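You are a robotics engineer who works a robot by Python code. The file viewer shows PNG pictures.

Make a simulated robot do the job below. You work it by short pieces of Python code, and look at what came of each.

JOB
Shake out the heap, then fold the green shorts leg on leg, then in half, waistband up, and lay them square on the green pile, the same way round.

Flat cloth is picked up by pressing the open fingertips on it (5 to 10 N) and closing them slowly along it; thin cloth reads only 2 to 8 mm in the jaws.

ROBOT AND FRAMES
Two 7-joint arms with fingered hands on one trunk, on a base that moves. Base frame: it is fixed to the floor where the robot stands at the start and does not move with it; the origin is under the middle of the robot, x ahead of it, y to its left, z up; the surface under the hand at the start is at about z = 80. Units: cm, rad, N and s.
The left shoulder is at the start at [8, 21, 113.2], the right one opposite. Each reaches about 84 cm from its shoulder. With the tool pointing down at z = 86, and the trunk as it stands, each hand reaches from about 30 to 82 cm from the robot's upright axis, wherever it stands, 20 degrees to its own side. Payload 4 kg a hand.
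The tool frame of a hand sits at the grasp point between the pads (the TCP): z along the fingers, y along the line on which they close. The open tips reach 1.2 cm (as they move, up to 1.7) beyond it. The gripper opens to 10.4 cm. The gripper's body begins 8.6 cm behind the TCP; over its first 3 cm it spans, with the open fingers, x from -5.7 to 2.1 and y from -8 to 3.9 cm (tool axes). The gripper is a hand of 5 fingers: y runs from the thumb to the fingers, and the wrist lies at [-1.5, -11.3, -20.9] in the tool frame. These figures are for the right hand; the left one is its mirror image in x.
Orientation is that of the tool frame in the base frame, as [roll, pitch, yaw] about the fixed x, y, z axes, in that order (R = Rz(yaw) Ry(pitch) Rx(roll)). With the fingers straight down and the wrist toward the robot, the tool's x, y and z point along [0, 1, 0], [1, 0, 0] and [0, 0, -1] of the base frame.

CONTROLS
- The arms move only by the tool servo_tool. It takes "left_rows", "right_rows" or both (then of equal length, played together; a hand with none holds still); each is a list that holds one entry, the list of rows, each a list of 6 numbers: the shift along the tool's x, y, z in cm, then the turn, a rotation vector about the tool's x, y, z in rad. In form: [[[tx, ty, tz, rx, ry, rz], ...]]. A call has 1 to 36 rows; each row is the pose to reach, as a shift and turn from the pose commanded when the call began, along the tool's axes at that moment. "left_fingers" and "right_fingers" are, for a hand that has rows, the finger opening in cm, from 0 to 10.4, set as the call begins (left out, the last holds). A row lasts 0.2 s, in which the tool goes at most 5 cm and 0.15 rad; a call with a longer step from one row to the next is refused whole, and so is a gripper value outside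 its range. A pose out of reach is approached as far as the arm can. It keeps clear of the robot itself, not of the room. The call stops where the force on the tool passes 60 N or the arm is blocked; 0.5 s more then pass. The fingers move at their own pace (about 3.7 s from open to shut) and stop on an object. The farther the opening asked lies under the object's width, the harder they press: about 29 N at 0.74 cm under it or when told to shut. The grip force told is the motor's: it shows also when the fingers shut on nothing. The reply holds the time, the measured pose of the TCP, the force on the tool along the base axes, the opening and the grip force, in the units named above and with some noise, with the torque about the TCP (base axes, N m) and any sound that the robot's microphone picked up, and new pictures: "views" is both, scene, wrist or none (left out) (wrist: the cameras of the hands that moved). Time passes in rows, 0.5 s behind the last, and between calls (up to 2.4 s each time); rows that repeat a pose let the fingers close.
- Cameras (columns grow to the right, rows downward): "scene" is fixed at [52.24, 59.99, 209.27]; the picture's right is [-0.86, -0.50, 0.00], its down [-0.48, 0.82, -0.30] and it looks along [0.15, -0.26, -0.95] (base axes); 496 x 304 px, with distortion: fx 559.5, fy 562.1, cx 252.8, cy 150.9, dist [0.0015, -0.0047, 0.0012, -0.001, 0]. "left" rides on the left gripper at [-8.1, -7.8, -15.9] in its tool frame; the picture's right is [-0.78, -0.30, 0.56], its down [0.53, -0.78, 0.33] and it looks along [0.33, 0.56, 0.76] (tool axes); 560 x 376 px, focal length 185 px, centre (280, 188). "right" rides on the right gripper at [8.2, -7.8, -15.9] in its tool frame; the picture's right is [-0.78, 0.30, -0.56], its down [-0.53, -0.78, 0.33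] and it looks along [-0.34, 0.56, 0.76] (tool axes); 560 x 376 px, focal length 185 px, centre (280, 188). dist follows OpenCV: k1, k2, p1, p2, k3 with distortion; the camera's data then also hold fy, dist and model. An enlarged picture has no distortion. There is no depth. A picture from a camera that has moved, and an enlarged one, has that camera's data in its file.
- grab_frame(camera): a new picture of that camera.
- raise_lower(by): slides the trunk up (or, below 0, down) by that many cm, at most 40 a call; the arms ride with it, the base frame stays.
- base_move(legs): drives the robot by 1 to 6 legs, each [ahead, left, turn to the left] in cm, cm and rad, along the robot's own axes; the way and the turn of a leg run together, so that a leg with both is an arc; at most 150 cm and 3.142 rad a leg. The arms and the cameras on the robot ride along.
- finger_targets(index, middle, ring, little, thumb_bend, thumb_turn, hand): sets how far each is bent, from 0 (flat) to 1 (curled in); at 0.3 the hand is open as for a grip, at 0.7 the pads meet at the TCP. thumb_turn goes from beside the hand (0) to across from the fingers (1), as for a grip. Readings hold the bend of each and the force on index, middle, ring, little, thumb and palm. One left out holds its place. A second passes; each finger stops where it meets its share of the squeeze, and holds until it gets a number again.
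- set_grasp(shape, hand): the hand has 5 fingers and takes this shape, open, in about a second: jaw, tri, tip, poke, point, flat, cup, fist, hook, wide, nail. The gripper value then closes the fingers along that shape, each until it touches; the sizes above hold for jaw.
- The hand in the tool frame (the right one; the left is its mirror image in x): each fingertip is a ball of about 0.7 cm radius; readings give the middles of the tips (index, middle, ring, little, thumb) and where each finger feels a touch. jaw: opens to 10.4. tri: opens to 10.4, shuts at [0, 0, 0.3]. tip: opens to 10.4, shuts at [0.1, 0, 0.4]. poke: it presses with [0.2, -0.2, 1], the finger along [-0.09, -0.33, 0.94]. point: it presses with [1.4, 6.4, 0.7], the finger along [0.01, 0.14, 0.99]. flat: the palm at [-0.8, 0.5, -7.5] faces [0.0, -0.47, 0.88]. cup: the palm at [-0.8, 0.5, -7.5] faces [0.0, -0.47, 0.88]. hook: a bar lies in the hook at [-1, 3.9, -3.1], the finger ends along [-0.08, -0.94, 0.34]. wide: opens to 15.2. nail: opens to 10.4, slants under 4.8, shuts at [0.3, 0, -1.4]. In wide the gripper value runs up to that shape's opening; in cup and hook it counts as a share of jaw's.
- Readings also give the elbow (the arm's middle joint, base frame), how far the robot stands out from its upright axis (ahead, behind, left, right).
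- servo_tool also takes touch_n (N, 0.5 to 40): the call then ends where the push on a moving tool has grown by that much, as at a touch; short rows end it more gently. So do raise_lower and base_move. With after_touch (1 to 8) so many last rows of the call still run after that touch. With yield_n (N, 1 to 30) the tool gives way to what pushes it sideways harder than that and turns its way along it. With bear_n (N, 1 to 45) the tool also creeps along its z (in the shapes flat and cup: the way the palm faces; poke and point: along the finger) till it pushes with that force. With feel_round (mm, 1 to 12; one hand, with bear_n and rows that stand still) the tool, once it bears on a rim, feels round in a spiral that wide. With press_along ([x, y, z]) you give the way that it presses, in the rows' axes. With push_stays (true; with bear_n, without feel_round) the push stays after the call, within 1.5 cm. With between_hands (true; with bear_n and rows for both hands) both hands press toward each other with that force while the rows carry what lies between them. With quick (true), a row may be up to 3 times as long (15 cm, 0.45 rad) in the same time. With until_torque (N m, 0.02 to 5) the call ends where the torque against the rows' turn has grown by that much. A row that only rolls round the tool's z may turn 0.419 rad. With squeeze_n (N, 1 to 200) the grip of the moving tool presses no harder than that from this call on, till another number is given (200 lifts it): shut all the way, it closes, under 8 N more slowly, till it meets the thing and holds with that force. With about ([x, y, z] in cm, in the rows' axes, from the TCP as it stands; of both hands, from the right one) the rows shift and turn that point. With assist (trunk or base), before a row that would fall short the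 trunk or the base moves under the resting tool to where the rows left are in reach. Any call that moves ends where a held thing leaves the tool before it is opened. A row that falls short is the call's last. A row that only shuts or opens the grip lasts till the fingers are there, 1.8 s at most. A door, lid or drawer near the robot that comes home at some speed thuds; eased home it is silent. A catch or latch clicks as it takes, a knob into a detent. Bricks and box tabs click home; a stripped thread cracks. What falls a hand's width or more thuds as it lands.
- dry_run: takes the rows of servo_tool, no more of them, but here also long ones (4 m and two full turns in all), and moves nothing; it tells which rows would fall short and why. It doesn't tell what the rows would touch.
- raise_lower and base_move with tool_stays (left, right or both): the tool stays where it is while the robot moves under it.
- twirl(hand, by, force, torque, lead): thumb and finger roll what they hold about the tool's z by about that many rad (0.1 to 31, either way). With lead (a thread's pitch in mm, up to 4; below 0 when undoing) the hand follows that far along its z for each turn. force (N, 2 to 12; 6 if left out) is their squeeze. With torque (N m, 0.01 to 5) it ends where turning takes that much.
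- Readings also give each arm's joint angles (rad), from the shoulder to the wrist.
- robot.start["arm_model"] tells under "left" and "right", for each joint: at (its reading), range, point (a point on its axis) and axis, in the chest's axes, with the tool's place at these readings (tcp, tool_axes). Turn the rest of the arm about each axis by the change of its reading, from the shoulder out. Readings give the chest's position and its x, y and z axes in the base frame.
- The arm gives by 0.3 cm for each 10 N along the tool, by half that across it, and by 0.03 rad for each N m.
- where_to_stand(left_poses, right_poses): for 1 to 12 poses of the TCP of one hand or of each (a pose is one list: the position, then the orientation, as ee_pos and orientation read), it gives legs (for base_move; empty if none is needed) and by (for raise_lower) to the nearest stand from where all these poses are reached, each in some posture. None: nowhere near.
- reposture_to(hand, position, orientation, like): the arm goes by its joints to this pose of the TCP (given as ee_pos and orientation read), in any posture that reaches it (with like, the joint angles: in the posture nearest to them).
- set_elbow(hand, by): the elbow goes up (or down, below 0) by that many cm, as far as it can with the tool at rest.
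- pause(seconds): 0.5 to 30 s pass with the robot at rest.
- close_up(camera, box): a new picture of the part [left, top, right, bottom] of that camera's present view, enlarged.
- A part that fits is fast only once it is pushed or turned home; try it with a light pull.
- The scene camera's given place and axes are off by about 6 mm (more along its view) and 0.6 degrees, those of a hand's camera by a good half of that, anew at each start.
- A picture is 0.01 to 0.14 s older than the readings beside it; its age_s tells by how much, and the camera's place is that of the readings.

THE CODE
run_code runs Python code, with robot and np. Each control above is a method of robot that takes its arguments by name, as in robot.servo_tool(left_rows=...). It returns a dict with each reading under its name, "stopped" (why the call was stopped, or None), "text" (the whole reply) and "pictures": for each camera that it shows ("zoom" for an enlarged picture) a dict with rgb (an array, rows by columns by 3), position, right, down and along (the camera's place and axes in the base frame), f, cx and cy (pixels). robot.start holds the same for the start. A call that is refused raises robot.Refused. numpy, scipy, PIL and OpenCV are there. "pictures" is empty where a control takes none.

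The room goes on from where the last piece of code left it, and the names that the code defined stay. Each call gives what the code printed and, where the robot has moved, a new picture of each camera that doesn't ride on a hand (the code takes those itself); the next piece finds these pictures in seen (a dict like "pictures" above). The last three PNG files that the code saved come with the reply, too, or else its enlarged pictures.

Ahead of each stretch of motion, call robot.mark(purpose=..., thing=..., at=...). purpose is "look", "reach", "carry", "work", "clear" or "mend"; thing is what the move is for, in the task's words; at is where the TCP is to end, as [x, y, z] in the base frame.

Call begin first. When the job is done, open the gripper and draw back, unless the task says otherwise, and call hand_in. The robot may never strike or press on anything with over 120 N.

Request:
begin()

```text
The code runs in /workdir/runs/start0.
clock: 0.0
left_ee_pos: [36.38, 48.77, 103.07]
left_orientation: [3.136, 0.002, 1.562]
left_contact_force: [0.0, 0.0, 0.0]
left_ft_torque: [0.0, 0.0, 0.0]
left_finger_gap: 10.37
left_gripper_force: 0.1
left_shape: jaw
left_bend: [0.3, 0.3, 0.3, 0.3, 0.3, 0.97]
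left_finger forces: [0.0, 0.0, 0.0, 0.0, 0.1, 0.1]
left_fingertips: [[-0.62, 5.76, 0.36], [1.07, 5.87, 0.41], [2.81, 5.96, -0.03], [4.32, 5.73, -1.94], [-0.04, -5.9, 0.19]]
left_joint angles: [1.627, 1.215, -0.74, 1.754, 1.356, -1.765, -0.129]
left_elbow: [5.1, 48.5, 101.4]
right_ee_pos: [58.01, 5.23, 103.27]
right_orientation: [-3.142, 0.002, 1.571]
right_contact_force: [0.0, 0.0, 0.0]
right_ft_torque: [0.0, 0.0, 0.0]
right_finger_gap: 10.37
right_gripper_force: 0.1
right_shape: jaw
right_bend: [0.3, 0.3, 0.3, 0.3, 0.3, 0.97]
right_finger forces: [0.0, 0.1, 0.1, 0.0, 0.0, 0.1]
right_fingertips: [[0.64, 5.83, 0.23], [-1.07, 5.89, 0.4], [-2.83, 5.89, 0.02], [-4.33, 5.71, -1.93], [0.04, -5.92, 0.26]]
right_joint angles: [-0.81, 1.25, 0.419, 1.218, -0.723, -1.717, 0.173]
right_elbow: [26.6, -0.2, 102.0]
trunk travel left (down, up): [-50.7, 33.3]
robot x, y, heading: [0.27, -0.16, 0.002]
stands out: [66.0, 27.0, 55.0, 30.0]
chest position: [0.24, 0.23, 113.2]
chest axes: [[1.0, -0.0001, -0.0021], [0.0001, 1.0, -0.002], [0.0021, 0.002, 1.0]]
at 0 s; pictures: scene
```

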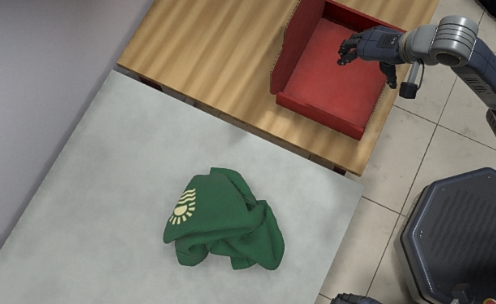

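```python
import numpy as np, cv2
from PIL import Image
print(robot.start.keys())
print(robot.start['arm_model'])
for c in ['scene','left','right']:
    r=robot.grab_frame(camera=c)
    for k,p in r['pictures'].items():
        print(k,{a:b for a,b in p.items() if a!='rgb'})
        im=Image.fromarray(p['rgb']); im.resize((im.width*2,im.height*2),Image.LANCZOS).save(f'{c}0.png')
```

```text
dict_keys(['stopped', 'text', 'clock', 'left_ee_pos', 'left_orientation', 'left_contact_force', 'left_ft_torque', 'left_finger_gap', 'left_gripper_force', 'left_shape', 'left_bend', 'left_finger forces', 'left_fingertips', 'left_joint angles', 'left_elbow', 'right_ee_pos', 'right_orientation', 'right_contact_force', 'right_ft_torque', 'right_finger_gap', 'right_gripper_force', 'right_shape', 'right_bend', 'right_finger forces', 'right_fingertips', 'right_joint angles', 'right_elbow', 'trunk travel left (down, up)', 'robot x, y, heading', 'stands out', 'chest position', 'chest axes', 'pictures', 'arm_model'])
{'left': {'at': [1.62717, 1.21423, -0.74037, 1.75353, 1.35525, -1.76435, -0.1295], 'range': [[-1.8675, 1.8675], [-1.15192, 2.16421], [-2.56563, 2.56563], [0.03491, 2.56563], [-2.86234, 2.86234], [-2.00713, 2.00713], [-3.00197, 3.00197]], 'point': [[7.74, 20.75, 7.07], [7.76, 20.77, 0.07], [7.29, 29.2, -3.06], [4.88, 48.27, -11.74], [11.04, 47.46, -4.15], [24.42, 49.89, 11.05], [28.68, 49.87, 5.5]], 'axis': [[-0.0021, -0.002, 1.0], [0.9984, 0.0564, 0.0022], [0.0521, -0.9363, 0.3473], [0.7517, -0.1922, -0.6309], [-0.656, -0.1189, -0.7453], [0.0941, -0.9927, 0.0756], [-0.6087, 0.0027, 0.7934]], 'slides': [False, False, False, False, False, False, False], 'tcp': [35.94, 48.35, -9.78], 'tool_axes': [[0.0084, 1.0, 0.003], [0.9999, -0.0084, 0.0086], [0.0086, 0.0029, -1.0]]}, 'right': {'at':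 [-0.81071, 1.24896, 0.4187, 1.21894, -0.72257, -1.71793, 0.17331], 'range': [[-1.8675, 1.8675], [-1.15192, 2.16421], [-2.56563, 2.56563], [0.03491, 2.56563], [-2.86234, 2.86234], [-2.00713, 2.00713], [-3.00197, 3.00197]], 'point': [[7.74, -21.25, 6.98], [7.76, -21.23, -0.02], [13.65, -15.04, -2.84], [26.4, -0.44, -11.16], [32.11, -0.16, -3.19], [46.13, 3.29, 11.22], [50.37, 3.3, 5.65]], 'axis': [[0.0021, 0.002, -1.0], [0.7247, -0.689, 0.0001], [0.6543, 0.6882, -0.3135], [0.5743, -0.7219, -0.386], [0.6873, 0.1691, 0.7064], [0.1368, -0.9853, 0.1028], [0.6049, 0.0009, -0.7963]], 'slides': [False, False, False, False, False, False, False], 'tcp': [57.56, 4.82, -9.65], 'tool_axes': [[0.0005, 1.0, 0.0015], [1.0, -0.0005, 0.0038], [0.0038, 0.0015, -1.0]]}}
scene {'position': array([ 52.24,  59.99, 209.27]), 'right': array([-0.8632, -0.5048,  0.    ]), 'down': array([-0.4818,  0.8238, -0.2987]), 'along': array([ 0.1508, -0.2579, -0.9543]), 'f': 559.5, 'cx': 252.8, 'cy': 150.9, 'fy': 562.1, 'dist': array([ 0.0015, -0.0047,  0.0012, -0.001 ,  0.    ]), 'model': 'radial', 'age_s': 0.026}
left {'position': array([ 28.41,  40.74, 118.89]), 'right': array([-0.2984, -0.7754, -0.5566]), 'down': array([-0.772 ,  0.5389, -0.3369]), 'along': array([ 0.5612,  0.3292, -0.7594]), 'f': 185.4, 'cx': 280.0, 'cy': 188.0, 'age_s': 0.047}
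right {'position': array([ 50.25,  13.47, 119.06]), 'right': array([ 0.2976, -0.7736,  0.5595]), 'down': array([-0.7761, -0.5373, -0.3302]), 'along': array([ 0.5561, -0.3359, -0.7602]), 'f': 185.4, 'cx': 280.0, 'cy': 188.0, 'age_s': 0.048}
at 0 s; pictures: scene0.png, left0.png, right0.png
```

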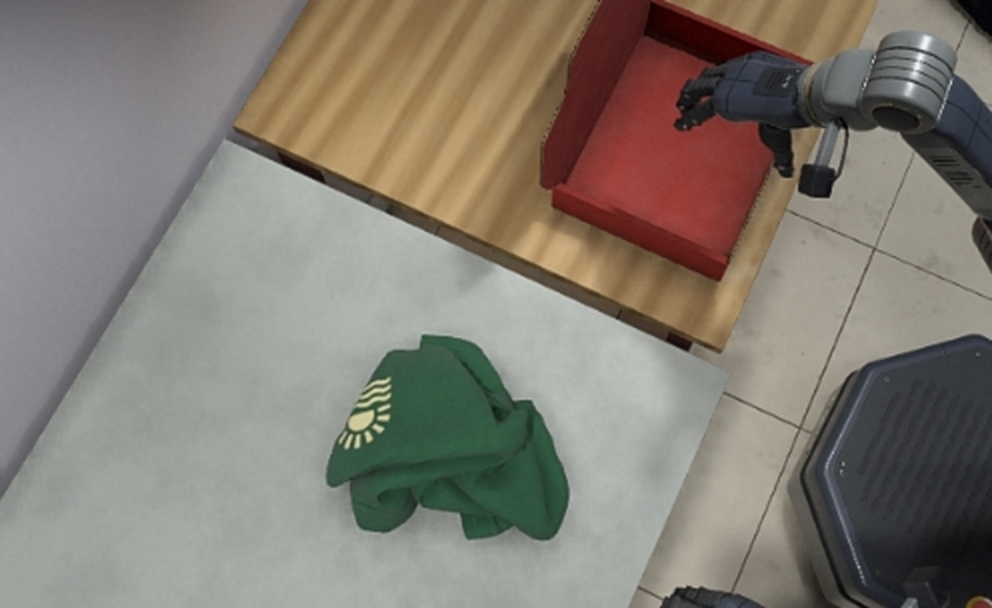

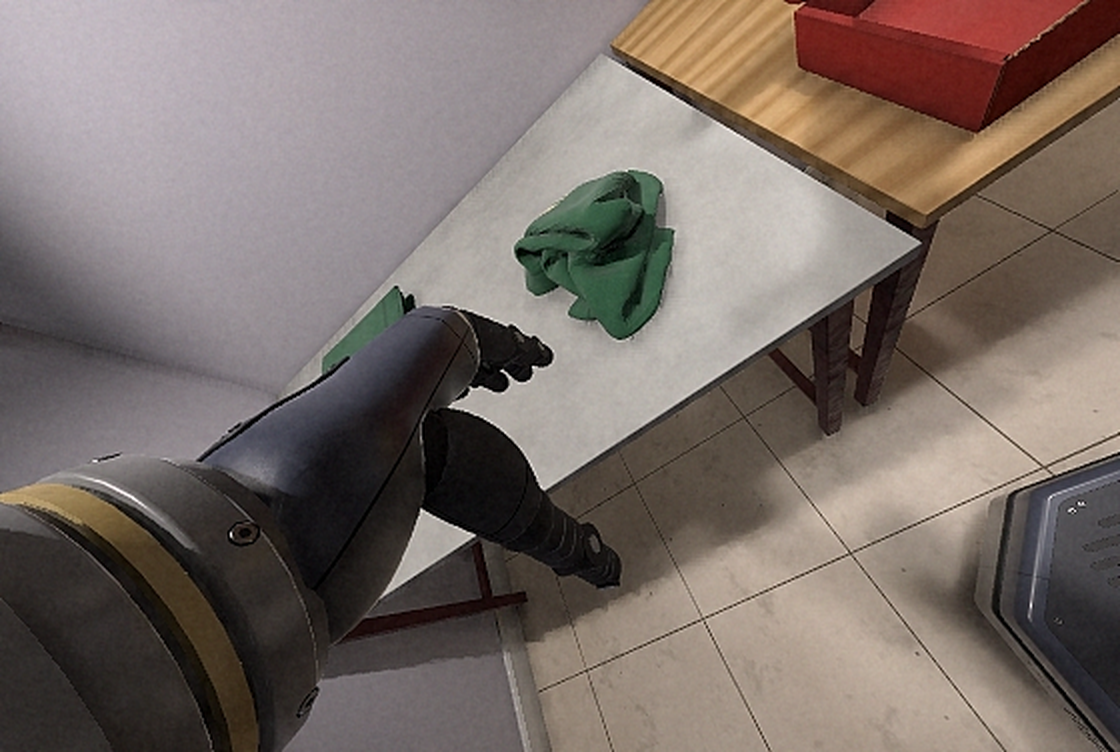

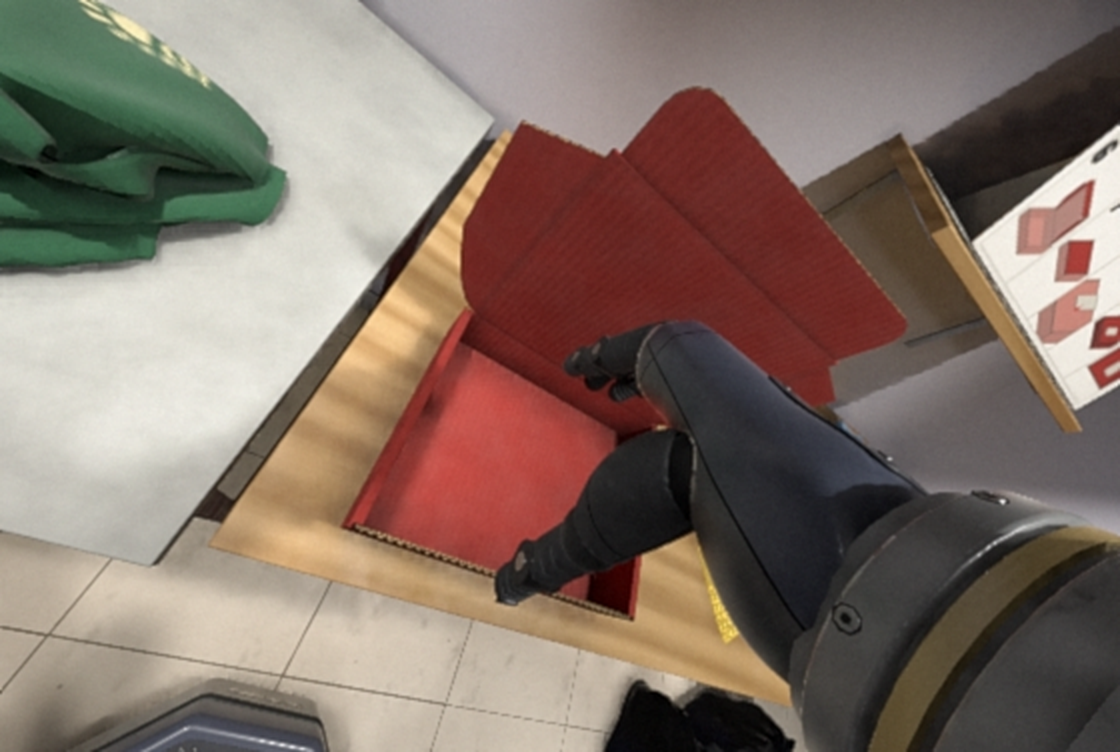

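```python
from scipy.spatial.transform import Rotation as Rot, Slerp
def proj(p,P):
    P=np.asarray(P,float); d=P-np.asarray(p['position'])
    x=d@np.asarray(p['right']); y=d@np.asarray(p['down']); z=d@np.asarray(p['along'])
    z=np.where(z<1e-3,1e-3,z)
    a=x/z;b=y/z
    if 'dist' in p:
        k1,k2,p1,p2,k3=p['dist']; r2=np.minimum(a*a+b*b,4); s=1+k1*r2+k2*r2**2+k3*r2**3
        a,b=a*s+2*p1*a*b+p2*(r2+2*a*a), b*s+p1*(r2+2*b*b)+2*p2*a*b
    return np.stack([p['cx']+p['f']*a,p['cy']+p.get('fy',p['f'])*b],-1)
def ray(p,u,v):
    a=(u-p['cx'])/p['f']; b=(v-p['cy'])/p.get('fy',p['f'])
    d=a*np.asarray(p['right'])+b*np.asarray(p['down'])+np.asarray(p['along'])
    return np.asarray(p['position'],float),d/np.linalg.norm(d)
def unp(p,u,v,z=80):
    o,d=ray(p,u,v); return o+d*(z-o[2])/d[2]
def tri(*a):
    A=np.zeros((3,3));b=np.zeros(3);rs=[]
    for p,u,v in a:
        o,d=ray(p,u,v);M=np.eye(3)-np.outer(d,d);A+=M;b+=M@o;rs.append((M,o))
    X=np.linalg.solve(A,b); return X,[round(float(np.linalg.norm(M@(X-o))),2) for M,o in rs]
def ortho(p,z=80,xr=(25,115),yr=(0,130),s=8,grid=10,name=None):
    # up=+x, left=+y
    xs=np.arange(xr[1],xr[0],-1/s); ys=np.arange(yr[1],yr[0],-1/s)
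    X,Y=np.meshgrid(xs,ys,indexing='ij')
    uv=proj(p,np.stack([X,Y,np.full_like(X,z)],-1)).astype(np.float32)
    im=cv2.remap(np.ascontiguousarray(p['rgb']),uv[...,0],uv[...,1],cv2.INTER_CUBIC)
    if grid:
        ov=im.copy()
        for x in range(int(np.ceil(xr[0]/grid)*grid),int(xr[1]),grid):
            r=int((xr[1]-x)*s); cv2.line(ov,(0,r),(im.shape[1],r),(255,255,0),1)
        for y in range(int(np.ceil(yr[0]/grid)*grid),int(yr[1]),grid):
            c=int((yr[1]-y)*s); cv2.line(ov,(c,0),(c,im.shape[0]),(255,255,0),1)
        im=cv2.addWeighted(im,.7,ov,.3,0)
        for x in range(int(np.ceil(xr[0]/grid)*grid),int(xr[1]),grid):
            cv2.putText(im,str(x),(2,int((xr[1]-x)*s)-2),0,.45,(255,0,255),1)
        for y in range(int(np.ceil(yr[0]/grid)*grid),int(yr[1]),grid):
            cv2.putText(im,str(y),(int((yr[1]-y)*s)+2,12),0,.45,(255,0,255),1)
    if name: Image.fromarray(im).save(name)
    return im
def grab(c): return robot.grab_frame(camera=c)['pictures'][c]
def zoom(c,box): return robot.close_up(camera=c,box=list(box))['pictures']['zoom']
def save(p,name,k=1,g=1):
    a=p['rgb'] if isinstance(p,dict) else p
    if g!=1: a=(255*(a/255.)**g).astype(np.uint8)
    im=Image.fromarray(a); im.resize((int(im.width*k),int(im.height*k)),Image.LANCZOS).save(name)
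S0=grab('scene');L0=grab('left');R0=grab('right')
ortho(S0,yr=(-20,130),name='o1.png');ortho(L0,yr=(0,150),name='o2.png')
Z0=zoom('scene',[150,155,300,285]); print(Z0['rgb'].shape); save(Z0,'z.png',1.5,.7)
print(tri((S0,112,70),(L0,302,27),(R0,246,62)))
print(tri((S0,364,186),(L0,460,121.5),(R0,76,282)))
```

```text
(305, 496, 3)
(array([114.26621128,  24.26439356,  79.99437677]), [0.33, 0.61, 0.59])
(array([46.02151902, 19.78855381, 80.2013229 ]), [0.7, 0.79, 0.21])
at 0 s; pictures: o1.png, o2.png, z.png
```

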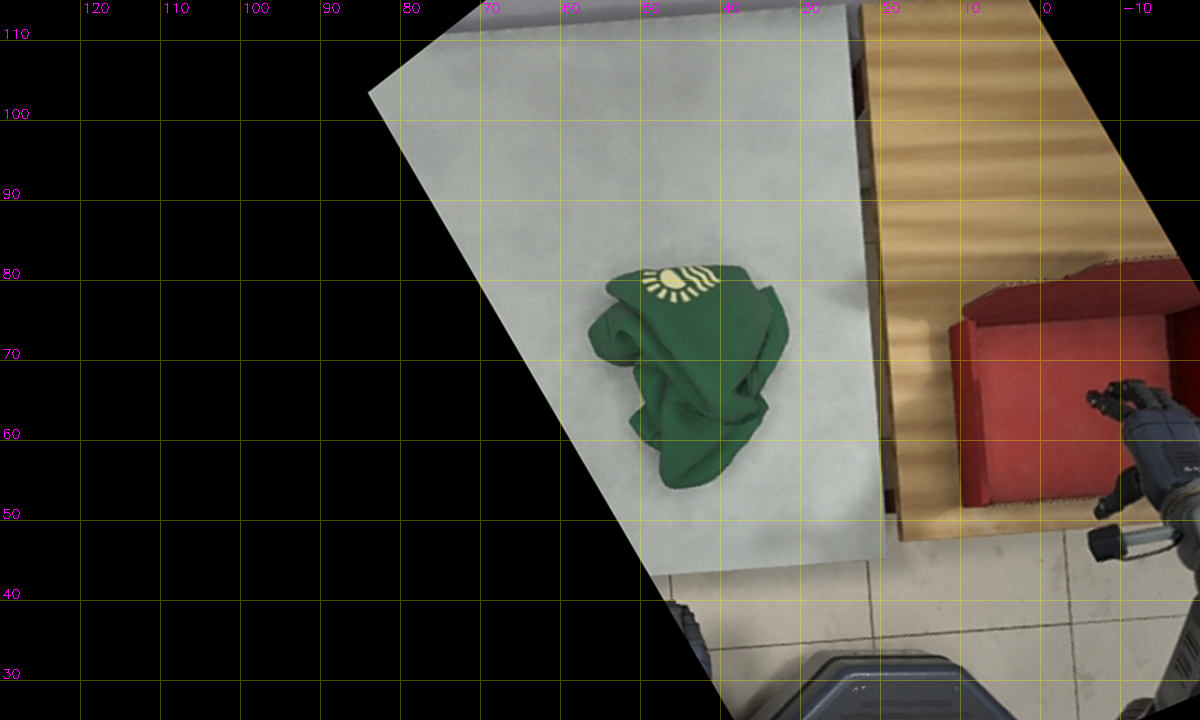

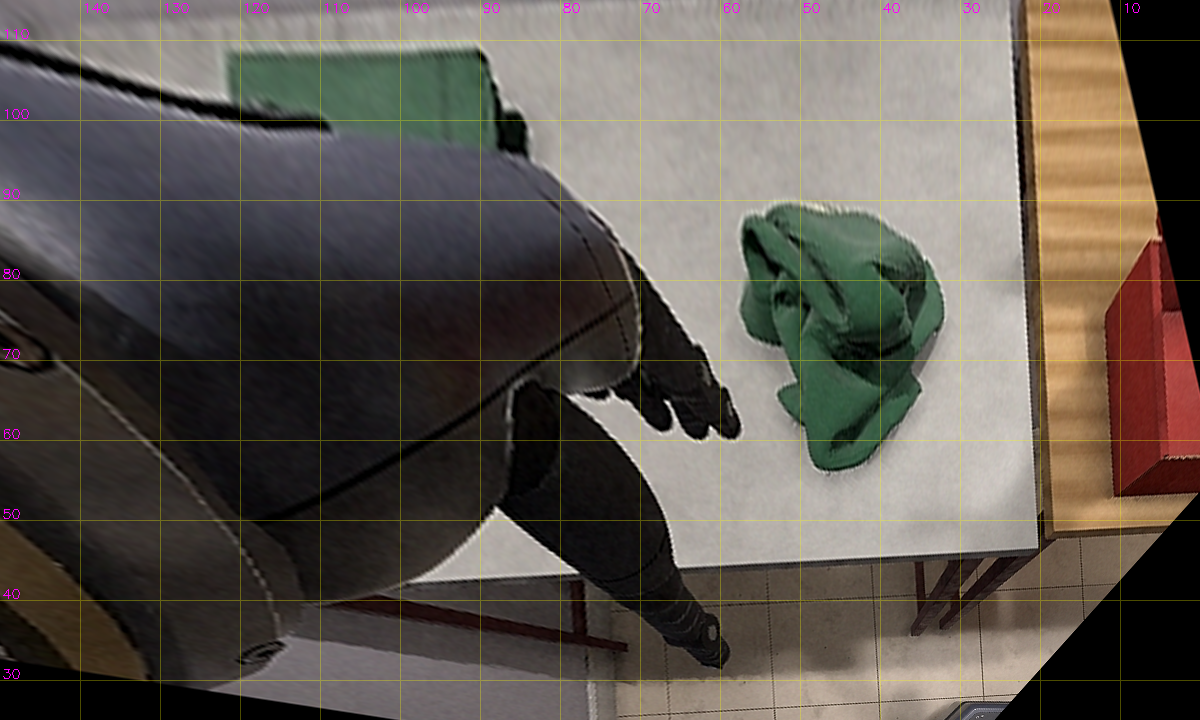

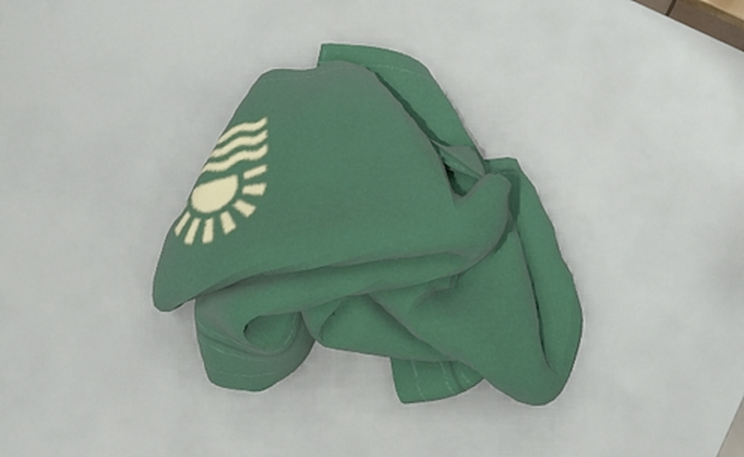

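```python
Z1=zoom('left',[245,75,355,180]); print(Z1['rgb'].shape); save(Z1,'z1.png',2.2,.7)
Z2=zoom('left',[130,125,240,205]); save(Z2,'z2.png',2,.7)
Z3=zoom('right',[0,0,180,145]); save(Z3,'z3.png',2,.7)
```

```text
(376, 560, 3)
at 0 s; pictures: z1.png, z2.png, z3.png
```

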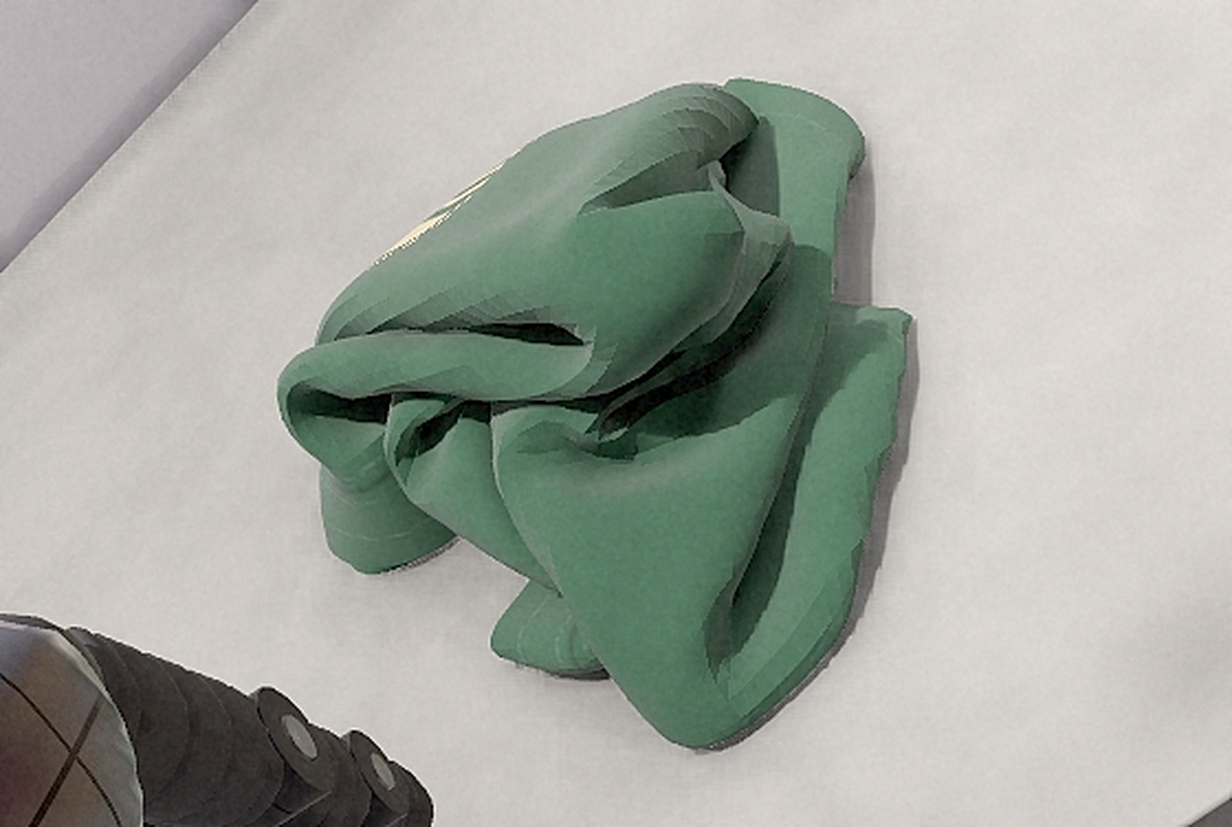

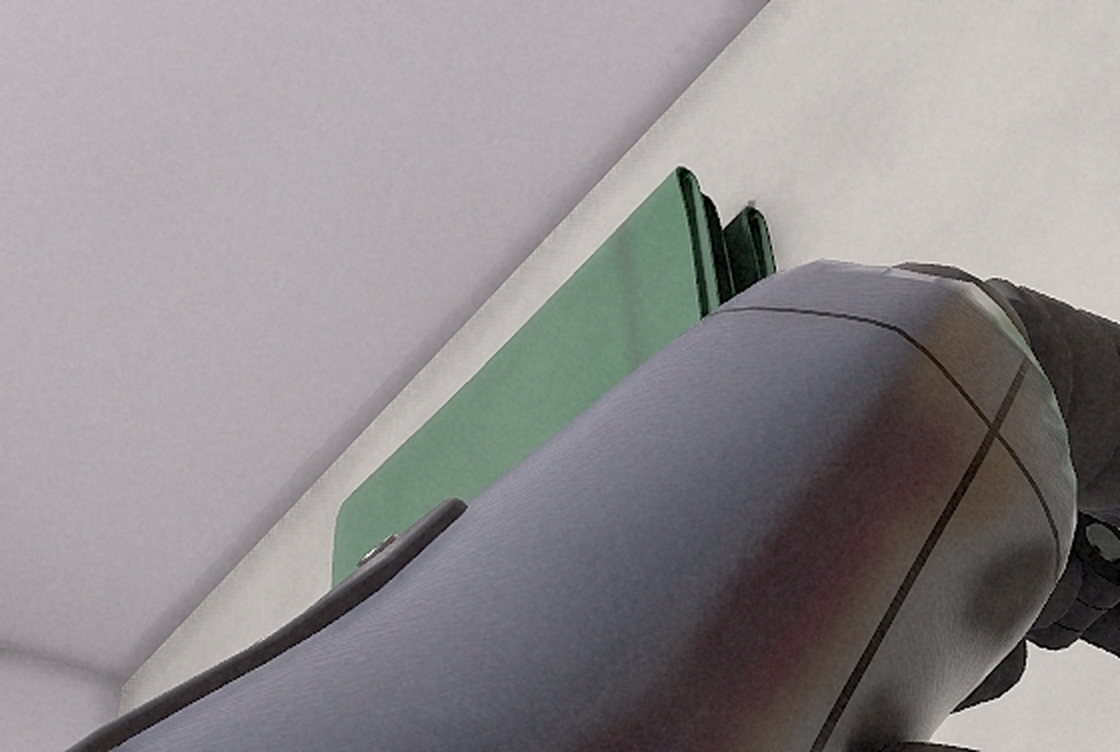

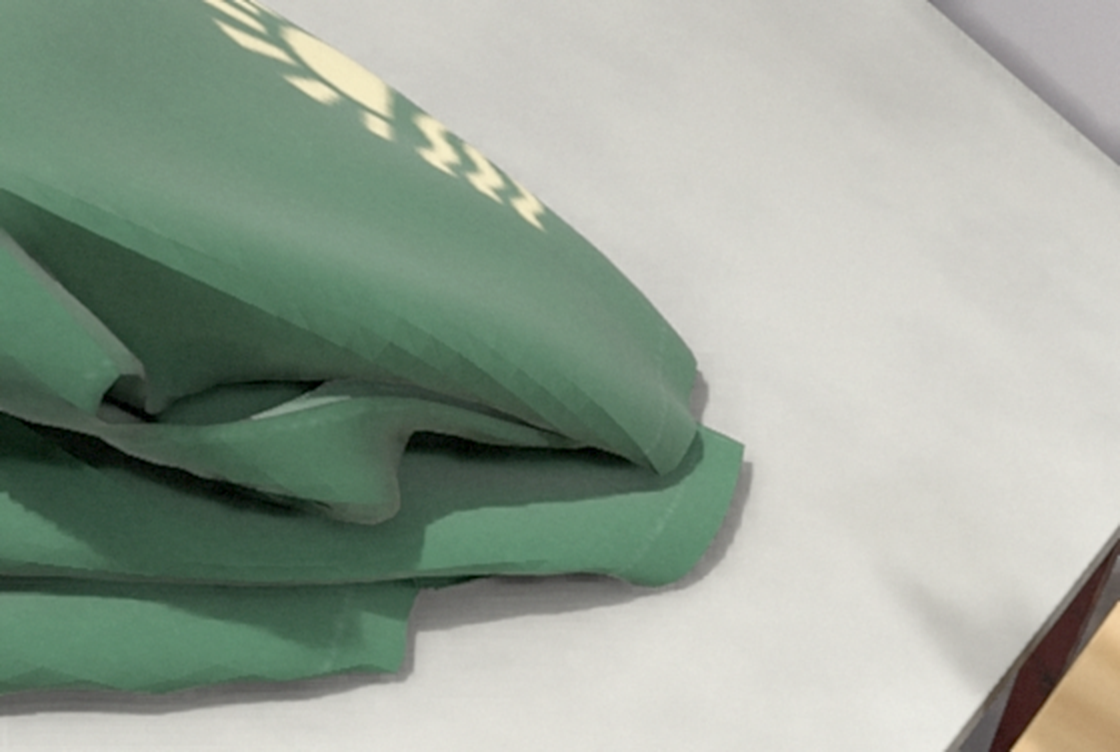

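```python
Z1=zoom('scene',[200,230,282,280]); save(Z1,'z1.png',2.2,.7)
Z2=zoom('scene',[155,225,237,275]); save(Z2,'z2.png',2.2,.7)
Z3=zoom('left',[250,115,343,177]); save(Z3,'z3.png',2.2,.7)
```

```text
at 0 s; pictures: z1.png, z2.png, z3.png
```

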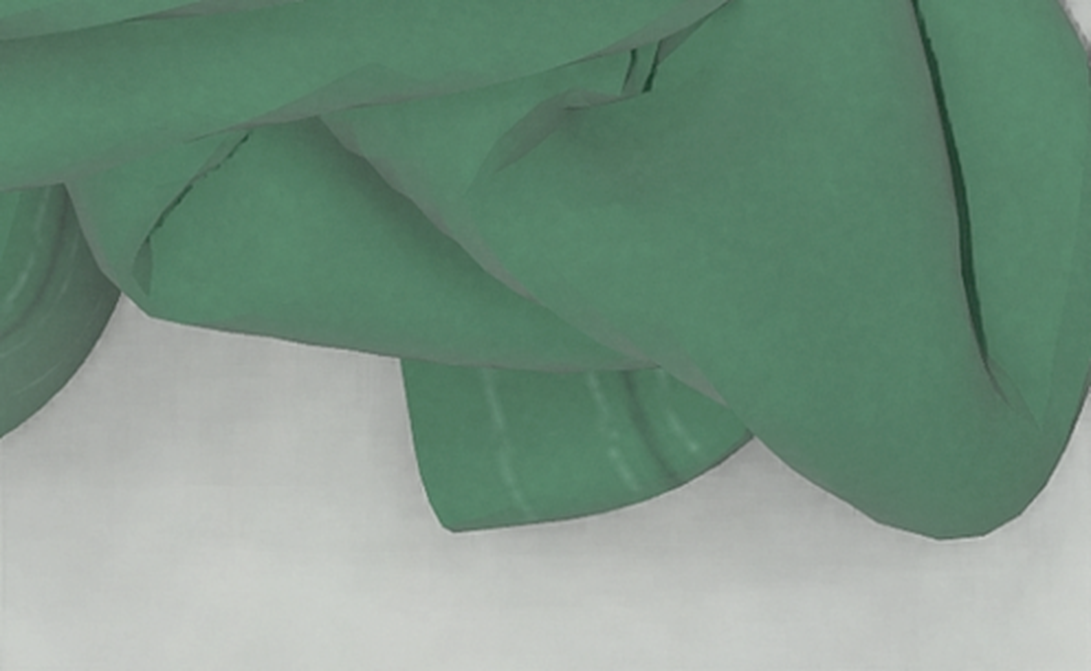

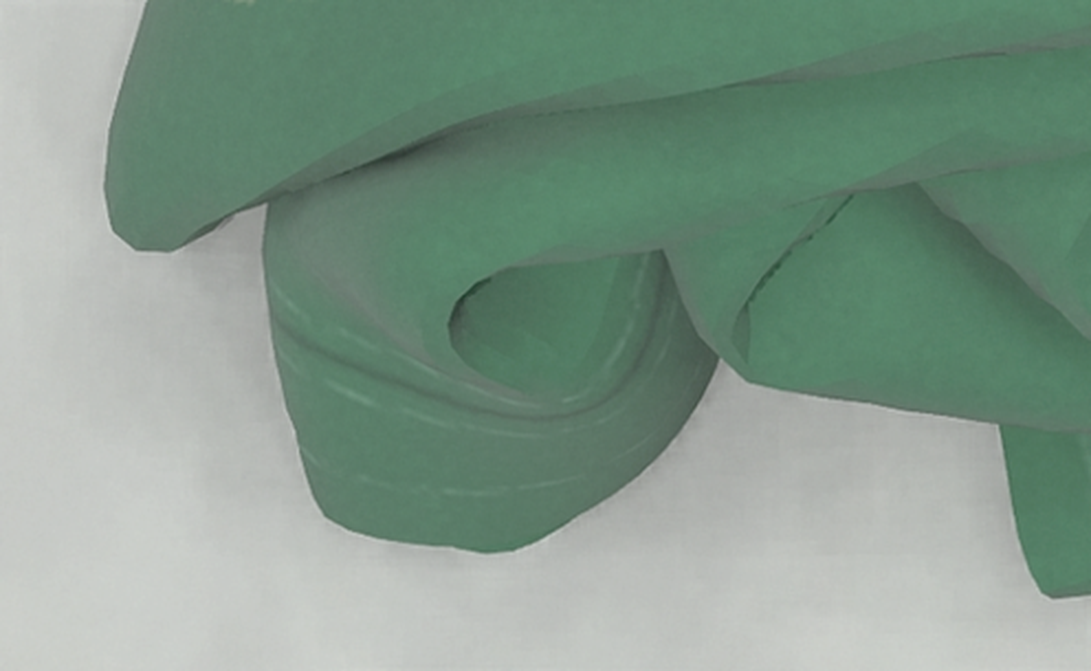

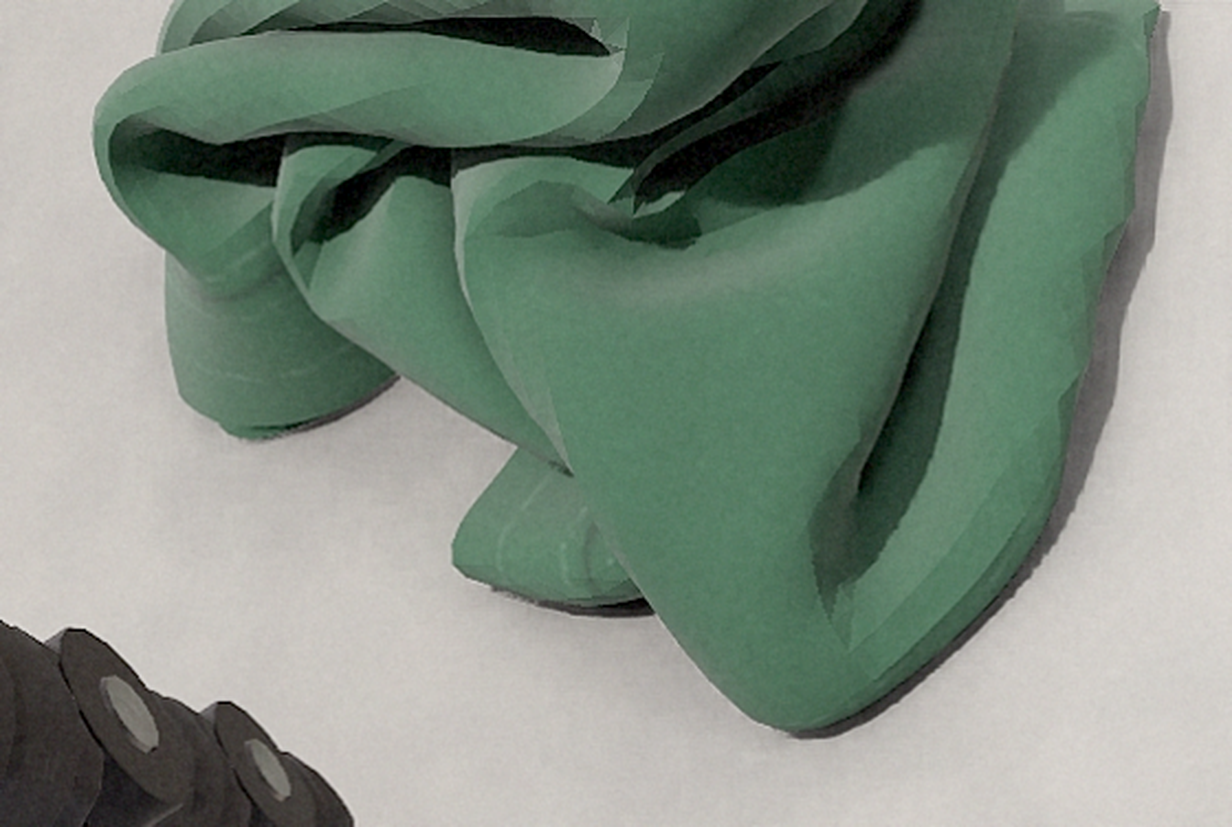

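```python
print('A corner',tri((Z1,450/2.2,530/2.2),(Z3,455/2.2,560/2.2)))
print('A edge in',tri((Z1,405/2.2,380/2.2),(Z3,500/2.2,475/2.2)))
print('A side',tri((Z1,660/2.2,490/2.2),(Z3,610/2.2,590/2.2)))
print('B corner',tri((Z2,325/2.2,515/2.2),(Z3,180/2.2,395/2.2)))
print('B mid',tri((Z2,505/2.2,552/2.2),(Z3,262/2.2,430/2.2)))
print('B seam',tri((Z2,540/2.2,415/2.2),(Z3,235/2.2,292/2.2)))
print('B seam left',tri((Z2,275/2.2,325/2.2),(Z3,167/2.2,255/2.2)))
print('overhang',tri((Z2,450/2.2,320/2.2),(Z3,110/2.2,140/2.2)))
print('bump',tri((Z2,750/2.2,380/2.2),(Z3,312/2.2,305/2.2)))
AM=robot.start['arm_model']
def fk(h,q,full=False):
    m=AM[h];R=np.eye(3);t=np.zeros(3);pts=[];axs=[]
    for i in range(7):
        a=np.array(m['axis'][i]);a/=np.linalg.norm(a);p=np.array(m['point'][i])
        pts.append(R@p+t);axs.append(R@a)
        Ri=Rot.from_rotvec(a*(q[i]-m['at'][i])).as_matrix()
        t=R@(p-Ri@p)+t;R=R@Ri
    P=R@np.array(m['tcp'])+t;T=R@np.array(m['tool_axes']).T
    return (P,T,np.array(pts),np.array(axs)) if full else (P,T)
def ik(h,P,T,q0,it=80):
    m=AM[h];rg=np.array(m['range']);q=np.array(q0,float);lo=rg[:,0]+.04;hi=rg[:,1]-.04
    for k in range(it):
        p,t,pts,axs=fk(h,q,True)
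        e=np.r_[P-p,25*Rot.from_matrix(T@t.T).as_rotvec()]
        if np.linalg.norm(e)<.03:break
        J=np.r_[np.cross(axs,p-pts).T,25*axs.T]
        w=np.ones(7)
        for _ in range(3):
            Jw=J*w;dq=w*(Jw.T@np.linalg.solve(Jw@Jw.T+4*np.eye(6),e))
            bad=((q<=lo+1e-6)&(dq<0))|((q>=hi-1e-6)&(dq>0))
            if not bad.any():break
            w[bad]=0
        dq*=min(1,.3/max(abs(dq).max(),1e-9));q=np.clip(q+dq,lo,hi)
    return q,np.linalg.norm(e),pts
def Rz(a):return Rot.from_euler('z',a).as_matrix()
D0=np.array([[0,1,0],[1,0,0],[0,0,-1.]]).T
def ori(yaw,tilt=0,roll=0):
    # degrees; yaw: heading of thumb->fingers; tilt>0: fingertips point ahead (along heading); roll about heading
    return Rot.from_euler('xyz',[roll,-tilt,yaw],degrees=True).as_matrix()@D0
def chk(h,base,P,T,q0=None,dz=0):
    Rb=Rz(np.radians(base[2]));c=np.array([base[0],base[1],113.2+dz])
    q,e,pts=ik(h,Rb.T@(np.array(P)-c),Rb.T@T,AM[h]['at'] if q0 is None else q0)
    return q,e,pts@Rb.T+c
np.set_printoptions(precision=2,suppress=True,linewidth=150)
for base in [(15,20,25),(15,30,25),(15,35,10),(15,45,4),(15,25,40),(20,30,30)]:
    for h,P,y in [('left',(62,51,81),48),('right',(74,56,81),75),('right',(74,56,81),100)]:
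        q,e,pts=chk(h,base,P,ori(y));print(base,h,y,q,round(e,2),pts[3],pts[5])
```

```text
A corner (array([61.93288335, 51.6678581 , 83.70092645]), [0.08, 0.08])
A edge in (array([63.83038603, 50.07213144, 83.0039478 ]), [0.13, 0.13])
A side (array([59.2945286 , 49.27665665, 83.20162864]), [0.11, 0.11])
B corner (array([73.24583269, 56.60721511, 82.04708469]), [0.02, 0.02])
B mid (array([70.43650955, 55.31915539, 81.94470489]), [0.31, 0.31])
B seam (array([70.60821017, 53.31403283, 85.33481154]), [0.25, 0.25])
B seam left (array([75.26597019, 54.63752279, 83.90055275]), [0.2, 0.2])
overhang (array([72.04071954, 53.03451998, 89.27957544]), [0.18, 0.18])
bump (array([67.73048821, 51.35522363, 86.19673403]), [0.03, 0.03])
(15, 20, 25) left 48 [ 0.33  0.94 -1.27  1.48  0.27 -1.61  1.31] 0.0 [29.11 60.13 95.17] [ 53.28  43.57 101.93]
(15, 20, 25) right 75 [-0.4   1.28  0.53  0.23 -0.09 -0.96 -0.74] 0.01 [ 49.21  25.65 102.92] [ 72.5   44.64 101.92]
(15, 20, 25) right 100 [-0.31  1.35  0.56  0.07  0.06 -1.07 -1.23] 2.39 [ 51.47  24.49 104.99] [ 74.86  43.14 102.01]
(15, 30, 25) left 48 [ 0.06  0.96 -1.26  1.44  0.26 -1.74  1.51] 0.0 [33.63 65.44 95.63] [ 53.28  43.57 101.93]
(15, 30, 25) right 75 [-0.44  0.98  0.6   0.87  0.   -1.32 -0.9 ] 0.02 [45.44 33.34 95.21] [ 72.49  44.63 101.92]
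(15, 30, 25) right 100 [-0.29  1.15  0.56  0.52  0.11 -1.42 -1.32] 0.02 [50.17 32.62 99.35] [ 77.42  45.07 101.92]
(15, 35, 10) left 48 [ 0.27  0.85 -1.28  1.62  0.17 -1.91  1.6 ] 0.02 [38.27 68.09 93.11] [ 53.27  43.58 101.94]
(15, 35, 10) right 75 [-0.55  1.09  0.53  0.63  0.04 -1.25 -0.95] 0.0 [44.94 33.35 97.8 ] [ 72.5   44.65 101.92]
(15, 35, 10) right 100 [-0.37  1.35  0.51  0.07  0.14 -1.24 -1.4 ] 0.25 [ 50.53  31.23 104.87] [ 77.13  44.93 101.94]
(15, 45, 4) left 48 [ 0.11  1.11 -1.49  1.52  0.53 -1.94  2.03] 0.0 [47.31 72.96 99.77] [ 53.29  43.57 101.93]
(15, 45, 4) right 75 [-0.54  1.    0.55  0.81  0.11 -1.42 -1.09] 0.01 [43.59 39.23 95.65] [ 72.5   44.65 101.92]
(15, 45, 4) right 100 [-0.39  1.21  0.5   0.38  0.18 -1.48 -1.5 ] 0.02 [ 48.35  37.46 100.93] [ 77.42  45.08 101.92]
(15, 25, 40) left 48 [-0.16  1.07 -1.25  1.21  0.36 -1.54  1.38] 0.0 [28.96 60.87 98.32] [ 53.28  43.57 101.93]
(15, 25, 40) right 75 [-0.31  0.91  0.67  1.03 -0.04 -1.37 -0.88] 0.02 [45.74 33.69 93.66] [ 72.49  44.64 101.92]
(15, 25, 40) right 100 [-0.16  1.04  0.63  0.76  0.08 -1.51 -1.29] 0.0 [50.17 33.51 96.76] [ 77.44  45.08 101.92]
(20, 30, 30) left 48 [ 0.05  0.9  -1.3   1.57  0.22 -1.8   1.52] 0.0 [34.84 66.06 94.29] [ 53.28  43.57 101.93]
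(20, 30, 30) right 75 [-0.53  0.81  0.65  1.21  0.01 -1.44 -0.84] 0.01 [46.45 34.01 91.32] [ 72.5   44.64 101.92]
(20, 30, 30) right 100 [-0.39  0.92  0.61  0.98  0.14 -1.6  -1.26] 0.03 [50.47 34.43 93.88] [ 77.42  45.06 101.92]
at 0 s; pictures: none, as the robot has not moved
```

```python
print('grey leg foot',unp(L0,415,217,0),'wood leg foot',unp(L0,433,201,0),'far-right foot?',unp(L0,385,176,0))
print('far left corner',unp(L0,130+120/1120*116,125+690/752*80,80))
Zl=zoom('left',[340,90,520,240]);save(Zl,'z1.png',1.6,.6)
Zm=zoom('left',[150,220,300,340]);save(Zm,'z2.png',1.6,.6)
for base in [(16,35,30),(22,50,30),(22,50,45),(25,55,45),(25,55,60),(22,55,15)]:
    print(base)
    for h,P,y,t,dz in [('left',(62,51,81),48,0,0),('right',(74,56,81),80,0,0),('left',(56,35,130),70,30,20),('right',(92,37,130),70,30,20),('left',(56,72,82),75,0,0),('right',(92,74,82),75,0,0)]:
        q,e,pts=chk(h,base,P,ori(y,t),dz=dz);print('  ',h,P,y,q,round(e,2),pts[3],pts[5])
```

```text
grey leg foot [50.2  25.98  0.  ] wood leg foot [53.37 14.62  0.  ] far-right foot? [78.34 24.39  0.  ]
far left corner [107.12 140.26  80.  ]
(16, 35, 30)
   left (62, 51, 81) 48 [-0.18  1.01 -1.25  1.34  0.29 -1.76  1.59] 0.0 [35.26 67.07 96.7 ] [ 53.28  43.57 101.93]
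   right (74, 56, 81) 80 [-0.37  0.85  0.67  1.15  0.07 -1.54 -1.06] 0.0 [45.8  38.06 92.21] [ 73.5   44.56 101.92]
   left (56, 35, 130) 70 [-1.09  2.12 -2.53  0.9   1.67 -1.97  2.11] 3.69 [ 33.72  44.49 150.41] [ 47.22  18.92 142.16]
   right (92, 37, 130) 70 [ 0.28  1.49  0.87  0.78  0.23 -1.75 -1.21] 0.0 [ 61.91  29.13 129.62] [ 86.46  17.43 142.44]
   left (56, 72, 82) 75 [ 0.33  0.93 -1.24  1.51  0.23 -1.88  1.6 ] 0.01 [26.54 75.96 94.89] [ 51.6   61.42 102.93]
   right (92, 74, 82) 75 [-0.15  1.36  0.67  0.07 -0.16 -0.73 -0.9 ] 9.42 [ 55.18  39.6  105.34] [ 80.09  56.18 102.33]
(22, 50, 30)
   left (62, 51, 81) 48 [-0.56  1.3  -1.62  1.25  0.79 -1.79  2.12] 0.0 [ 47.37  72.83 105.49] [ 53.28  43.57 101.93]
   right (74, 56, 81) 80 [-0.36  0.56  0.84  1.68  0.22 -1.89 -1.22] 0.02 [47.56 47.9  87.06] [ 73.48  44.55 101.93]
   left (56, 35, 130) 70 [-1.38  2.05 -2.53  0.71  1.72 -1.97  2.16] 9.09 [ 36.14  53.06 148.56] [ 44.68  24.74 143.21]
   right (92, 37, 130) 70 [ 0.73  1.3   0.33  0.97  0.94 -1.96 -1.02] 0.02 [ 67.21  30.25 123.2 ] [ 86.45  17.43 142.44]
   left (56, 72, 82) 75 [ 0.06  1.35 -1.76  1.71  0.92 -1.93  2.44] 0.0 [ 41.82  89.56 107.01] [ 51.6   61.43 102.93]
   right (92, 74, 82) 75 [-0.05  1.27  0.62  0.29 -0.05 -1.14 -1.04] 0.03 [ 62.43  51.79 102.93] [ 90.47  62.63 102.92]
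(22, 50, 45)
   left (62, 51, 81) 48 [-0.82  1.28 -1.53  1.06  0.69 -1.7   1.93] 0.02 [ 41.57  71.15 104.55] [ 53.27  43.58 101.93]
   right (74, 56, 81) 80 [ 0.03  0.39  0.76  1.84  0.4  -1.97 -1.2 ] 0.03 [48.97 48.49 84.93] [ 73.48  44.57 101.9 ]
   left (56, 35, 130) 70 [-1.74  1.75 -2.53  0.07  1.4  -1.97  1.74] 6.97 [ 30.55  46.87 140.12] [ 45.73  20.99 141.92]
   right (92, 37, 130) 70 [ 0.84  2.07  2.14  1.02 -1.24 -1.97 -1.94] 0.0 [ 68.43  40.74 148.4 ] [ 86.46  17.43 142.44]
   left (56, 72, 82) 75 [-0.23  1.3  -1.66  1.5   0.81 -1.88  2.22] 0.01 [ 36.32  87.2  105.45] [ 51.59  61.43 102.93]
   right (92, 74, 82) 75 [ 0.09  1.07  0.72  0.79 -0.05 -1.41 -1.12] 0.0 [61.32 57.89 97.48] [ 90.5   62.65 102.92]
(25, 55, 45)
   left (62, 51, 81) 48 [-0.96  1.33 -1.61  1.03  0.81 -1.72  2.06] 0.01 [ 44.88  72.13 106.21] [ 53.27  43.58 101.93]
   right (74, 56, 81) 80 [ 0.75  0.21  0.07  1.96  0.68 -1.97 -1.1 ] 0.03 [49.8  45.85 83.43] [ 73.49  44.57 101.9 ]
   left (56, 35, 130) 70 [-1.83  1.75 -2.53  0.07  1.42 -1.97  1.79] 8.91 [ 31.55  50.48 140.12] [ 44.52  23.41 141.9 ]
   right (92, 37, 130) 70 [ 1.03  2.12  2.36  0.99 -1.46 -1.97 -2.01] 0.55 [ 69.86  40.69 150.15] [ 86.97  17.3  142.12]
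   left (56, 72, 82) 75 [-0.35  1.38 -1.75  1.57  0.97 -1.9   2.44] 0.01 [ 41.74  89.4  107.88] [ 51.6   61.43 102.93]
   right (92, 74, 82) 75 [ 0.04  0.93  0.77  1.09 -0.01 -1.58 -1.18] 0.03 [61.7  62.25 94.21] [ 90.48  62.64 102.92]
(25, 55, 60)
   left (62, 51, 81) 48 [-1.18  1.31 -1.53  0.9   0.72 -1.65  1.89] 0.02 [ 39.85  70.27 105.36] [ 53.27  43.58 101.93]
   right (74, 56, 81) 80 [-0.84 -0.4   1.93  1.99  1.06 -1.81 -1.  ] 0.0 [48.87 40.03 85.28] [ 73.5   44.56 101.92]
   left (56, 35, 130) 70 [ 1.83  2.12  1.09  2.46  2.72 -1.02  2.16] 44.5 [-14.05  80.37 147.89] [  8.69  60.81 145.84]
   right (92, 37, 130) 70 [ 1.49  2.12  2.53  0.89 -1.61 -1.97 -2.02] 0.91 [ 70.03  41.45 150.3 ] [ 86.68  17.75 142.23]
   left (56, 72, 82) 75 [-0.59  1.35 -1.68  1.4   0.87 -1.84  2.24] 0.0 [ 36.24  86.96 106.88] [ 51.61  61.43 102.93]
   right (92, 74, 82) 75 [ 0.3   0.87  0.88  1.27 -0.02 -1.72 -1.29] 0.01 [62.5  67.38 93.  ] [ 90.49  62.65 102.92]
(22, 55, 15)
   left (62, 51, 81) 48 [-0.46  1.34 -1.68  1.28  0.92 -1.85  2.31] 0.0 [ 53.22  73.26 106.71] [ 53.28  43.58 101.93]
   right (74, 56, 81) 80 [-0.44  0.64  0.73  1.51  0.22 -1.86 -1.27] 0.02 [46.95 48.44 88.32] [ 73.48  44.55 101.93]
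   left (56, 35, 130) 70 [-1.23  2.07 -2.53  0.73  1.81 -1.97  2.28] 11.57 [ 39.54  56.61 149.01] [ 44.48  27.47 143.48]
   right (92, 37, 130) 70 [ 0.4   1.5   0.73  0.64  0.46 -1.93 -1.28] 0.0 [ 64.7   33.68 129.54] [ 86.46  17.43 142.44]
   left (56, 72, 82) 75 [ 0.15  1.43 -1.86  1.84  1.13 -1.93  2.77] 0.0 [ 50.7   90.68 109.8 ] [ 51.61  61.43 102.93]
   right (92, 74, 82) 75 [-0.2   1.36  0.58  0.07 -0.01 -1.01 -1.08] 1.83 [ 60.46  50.5  105.47] [ 88.2   61.79 102.9 ]
at 0 s; pictures: z1.png, z2.png
```

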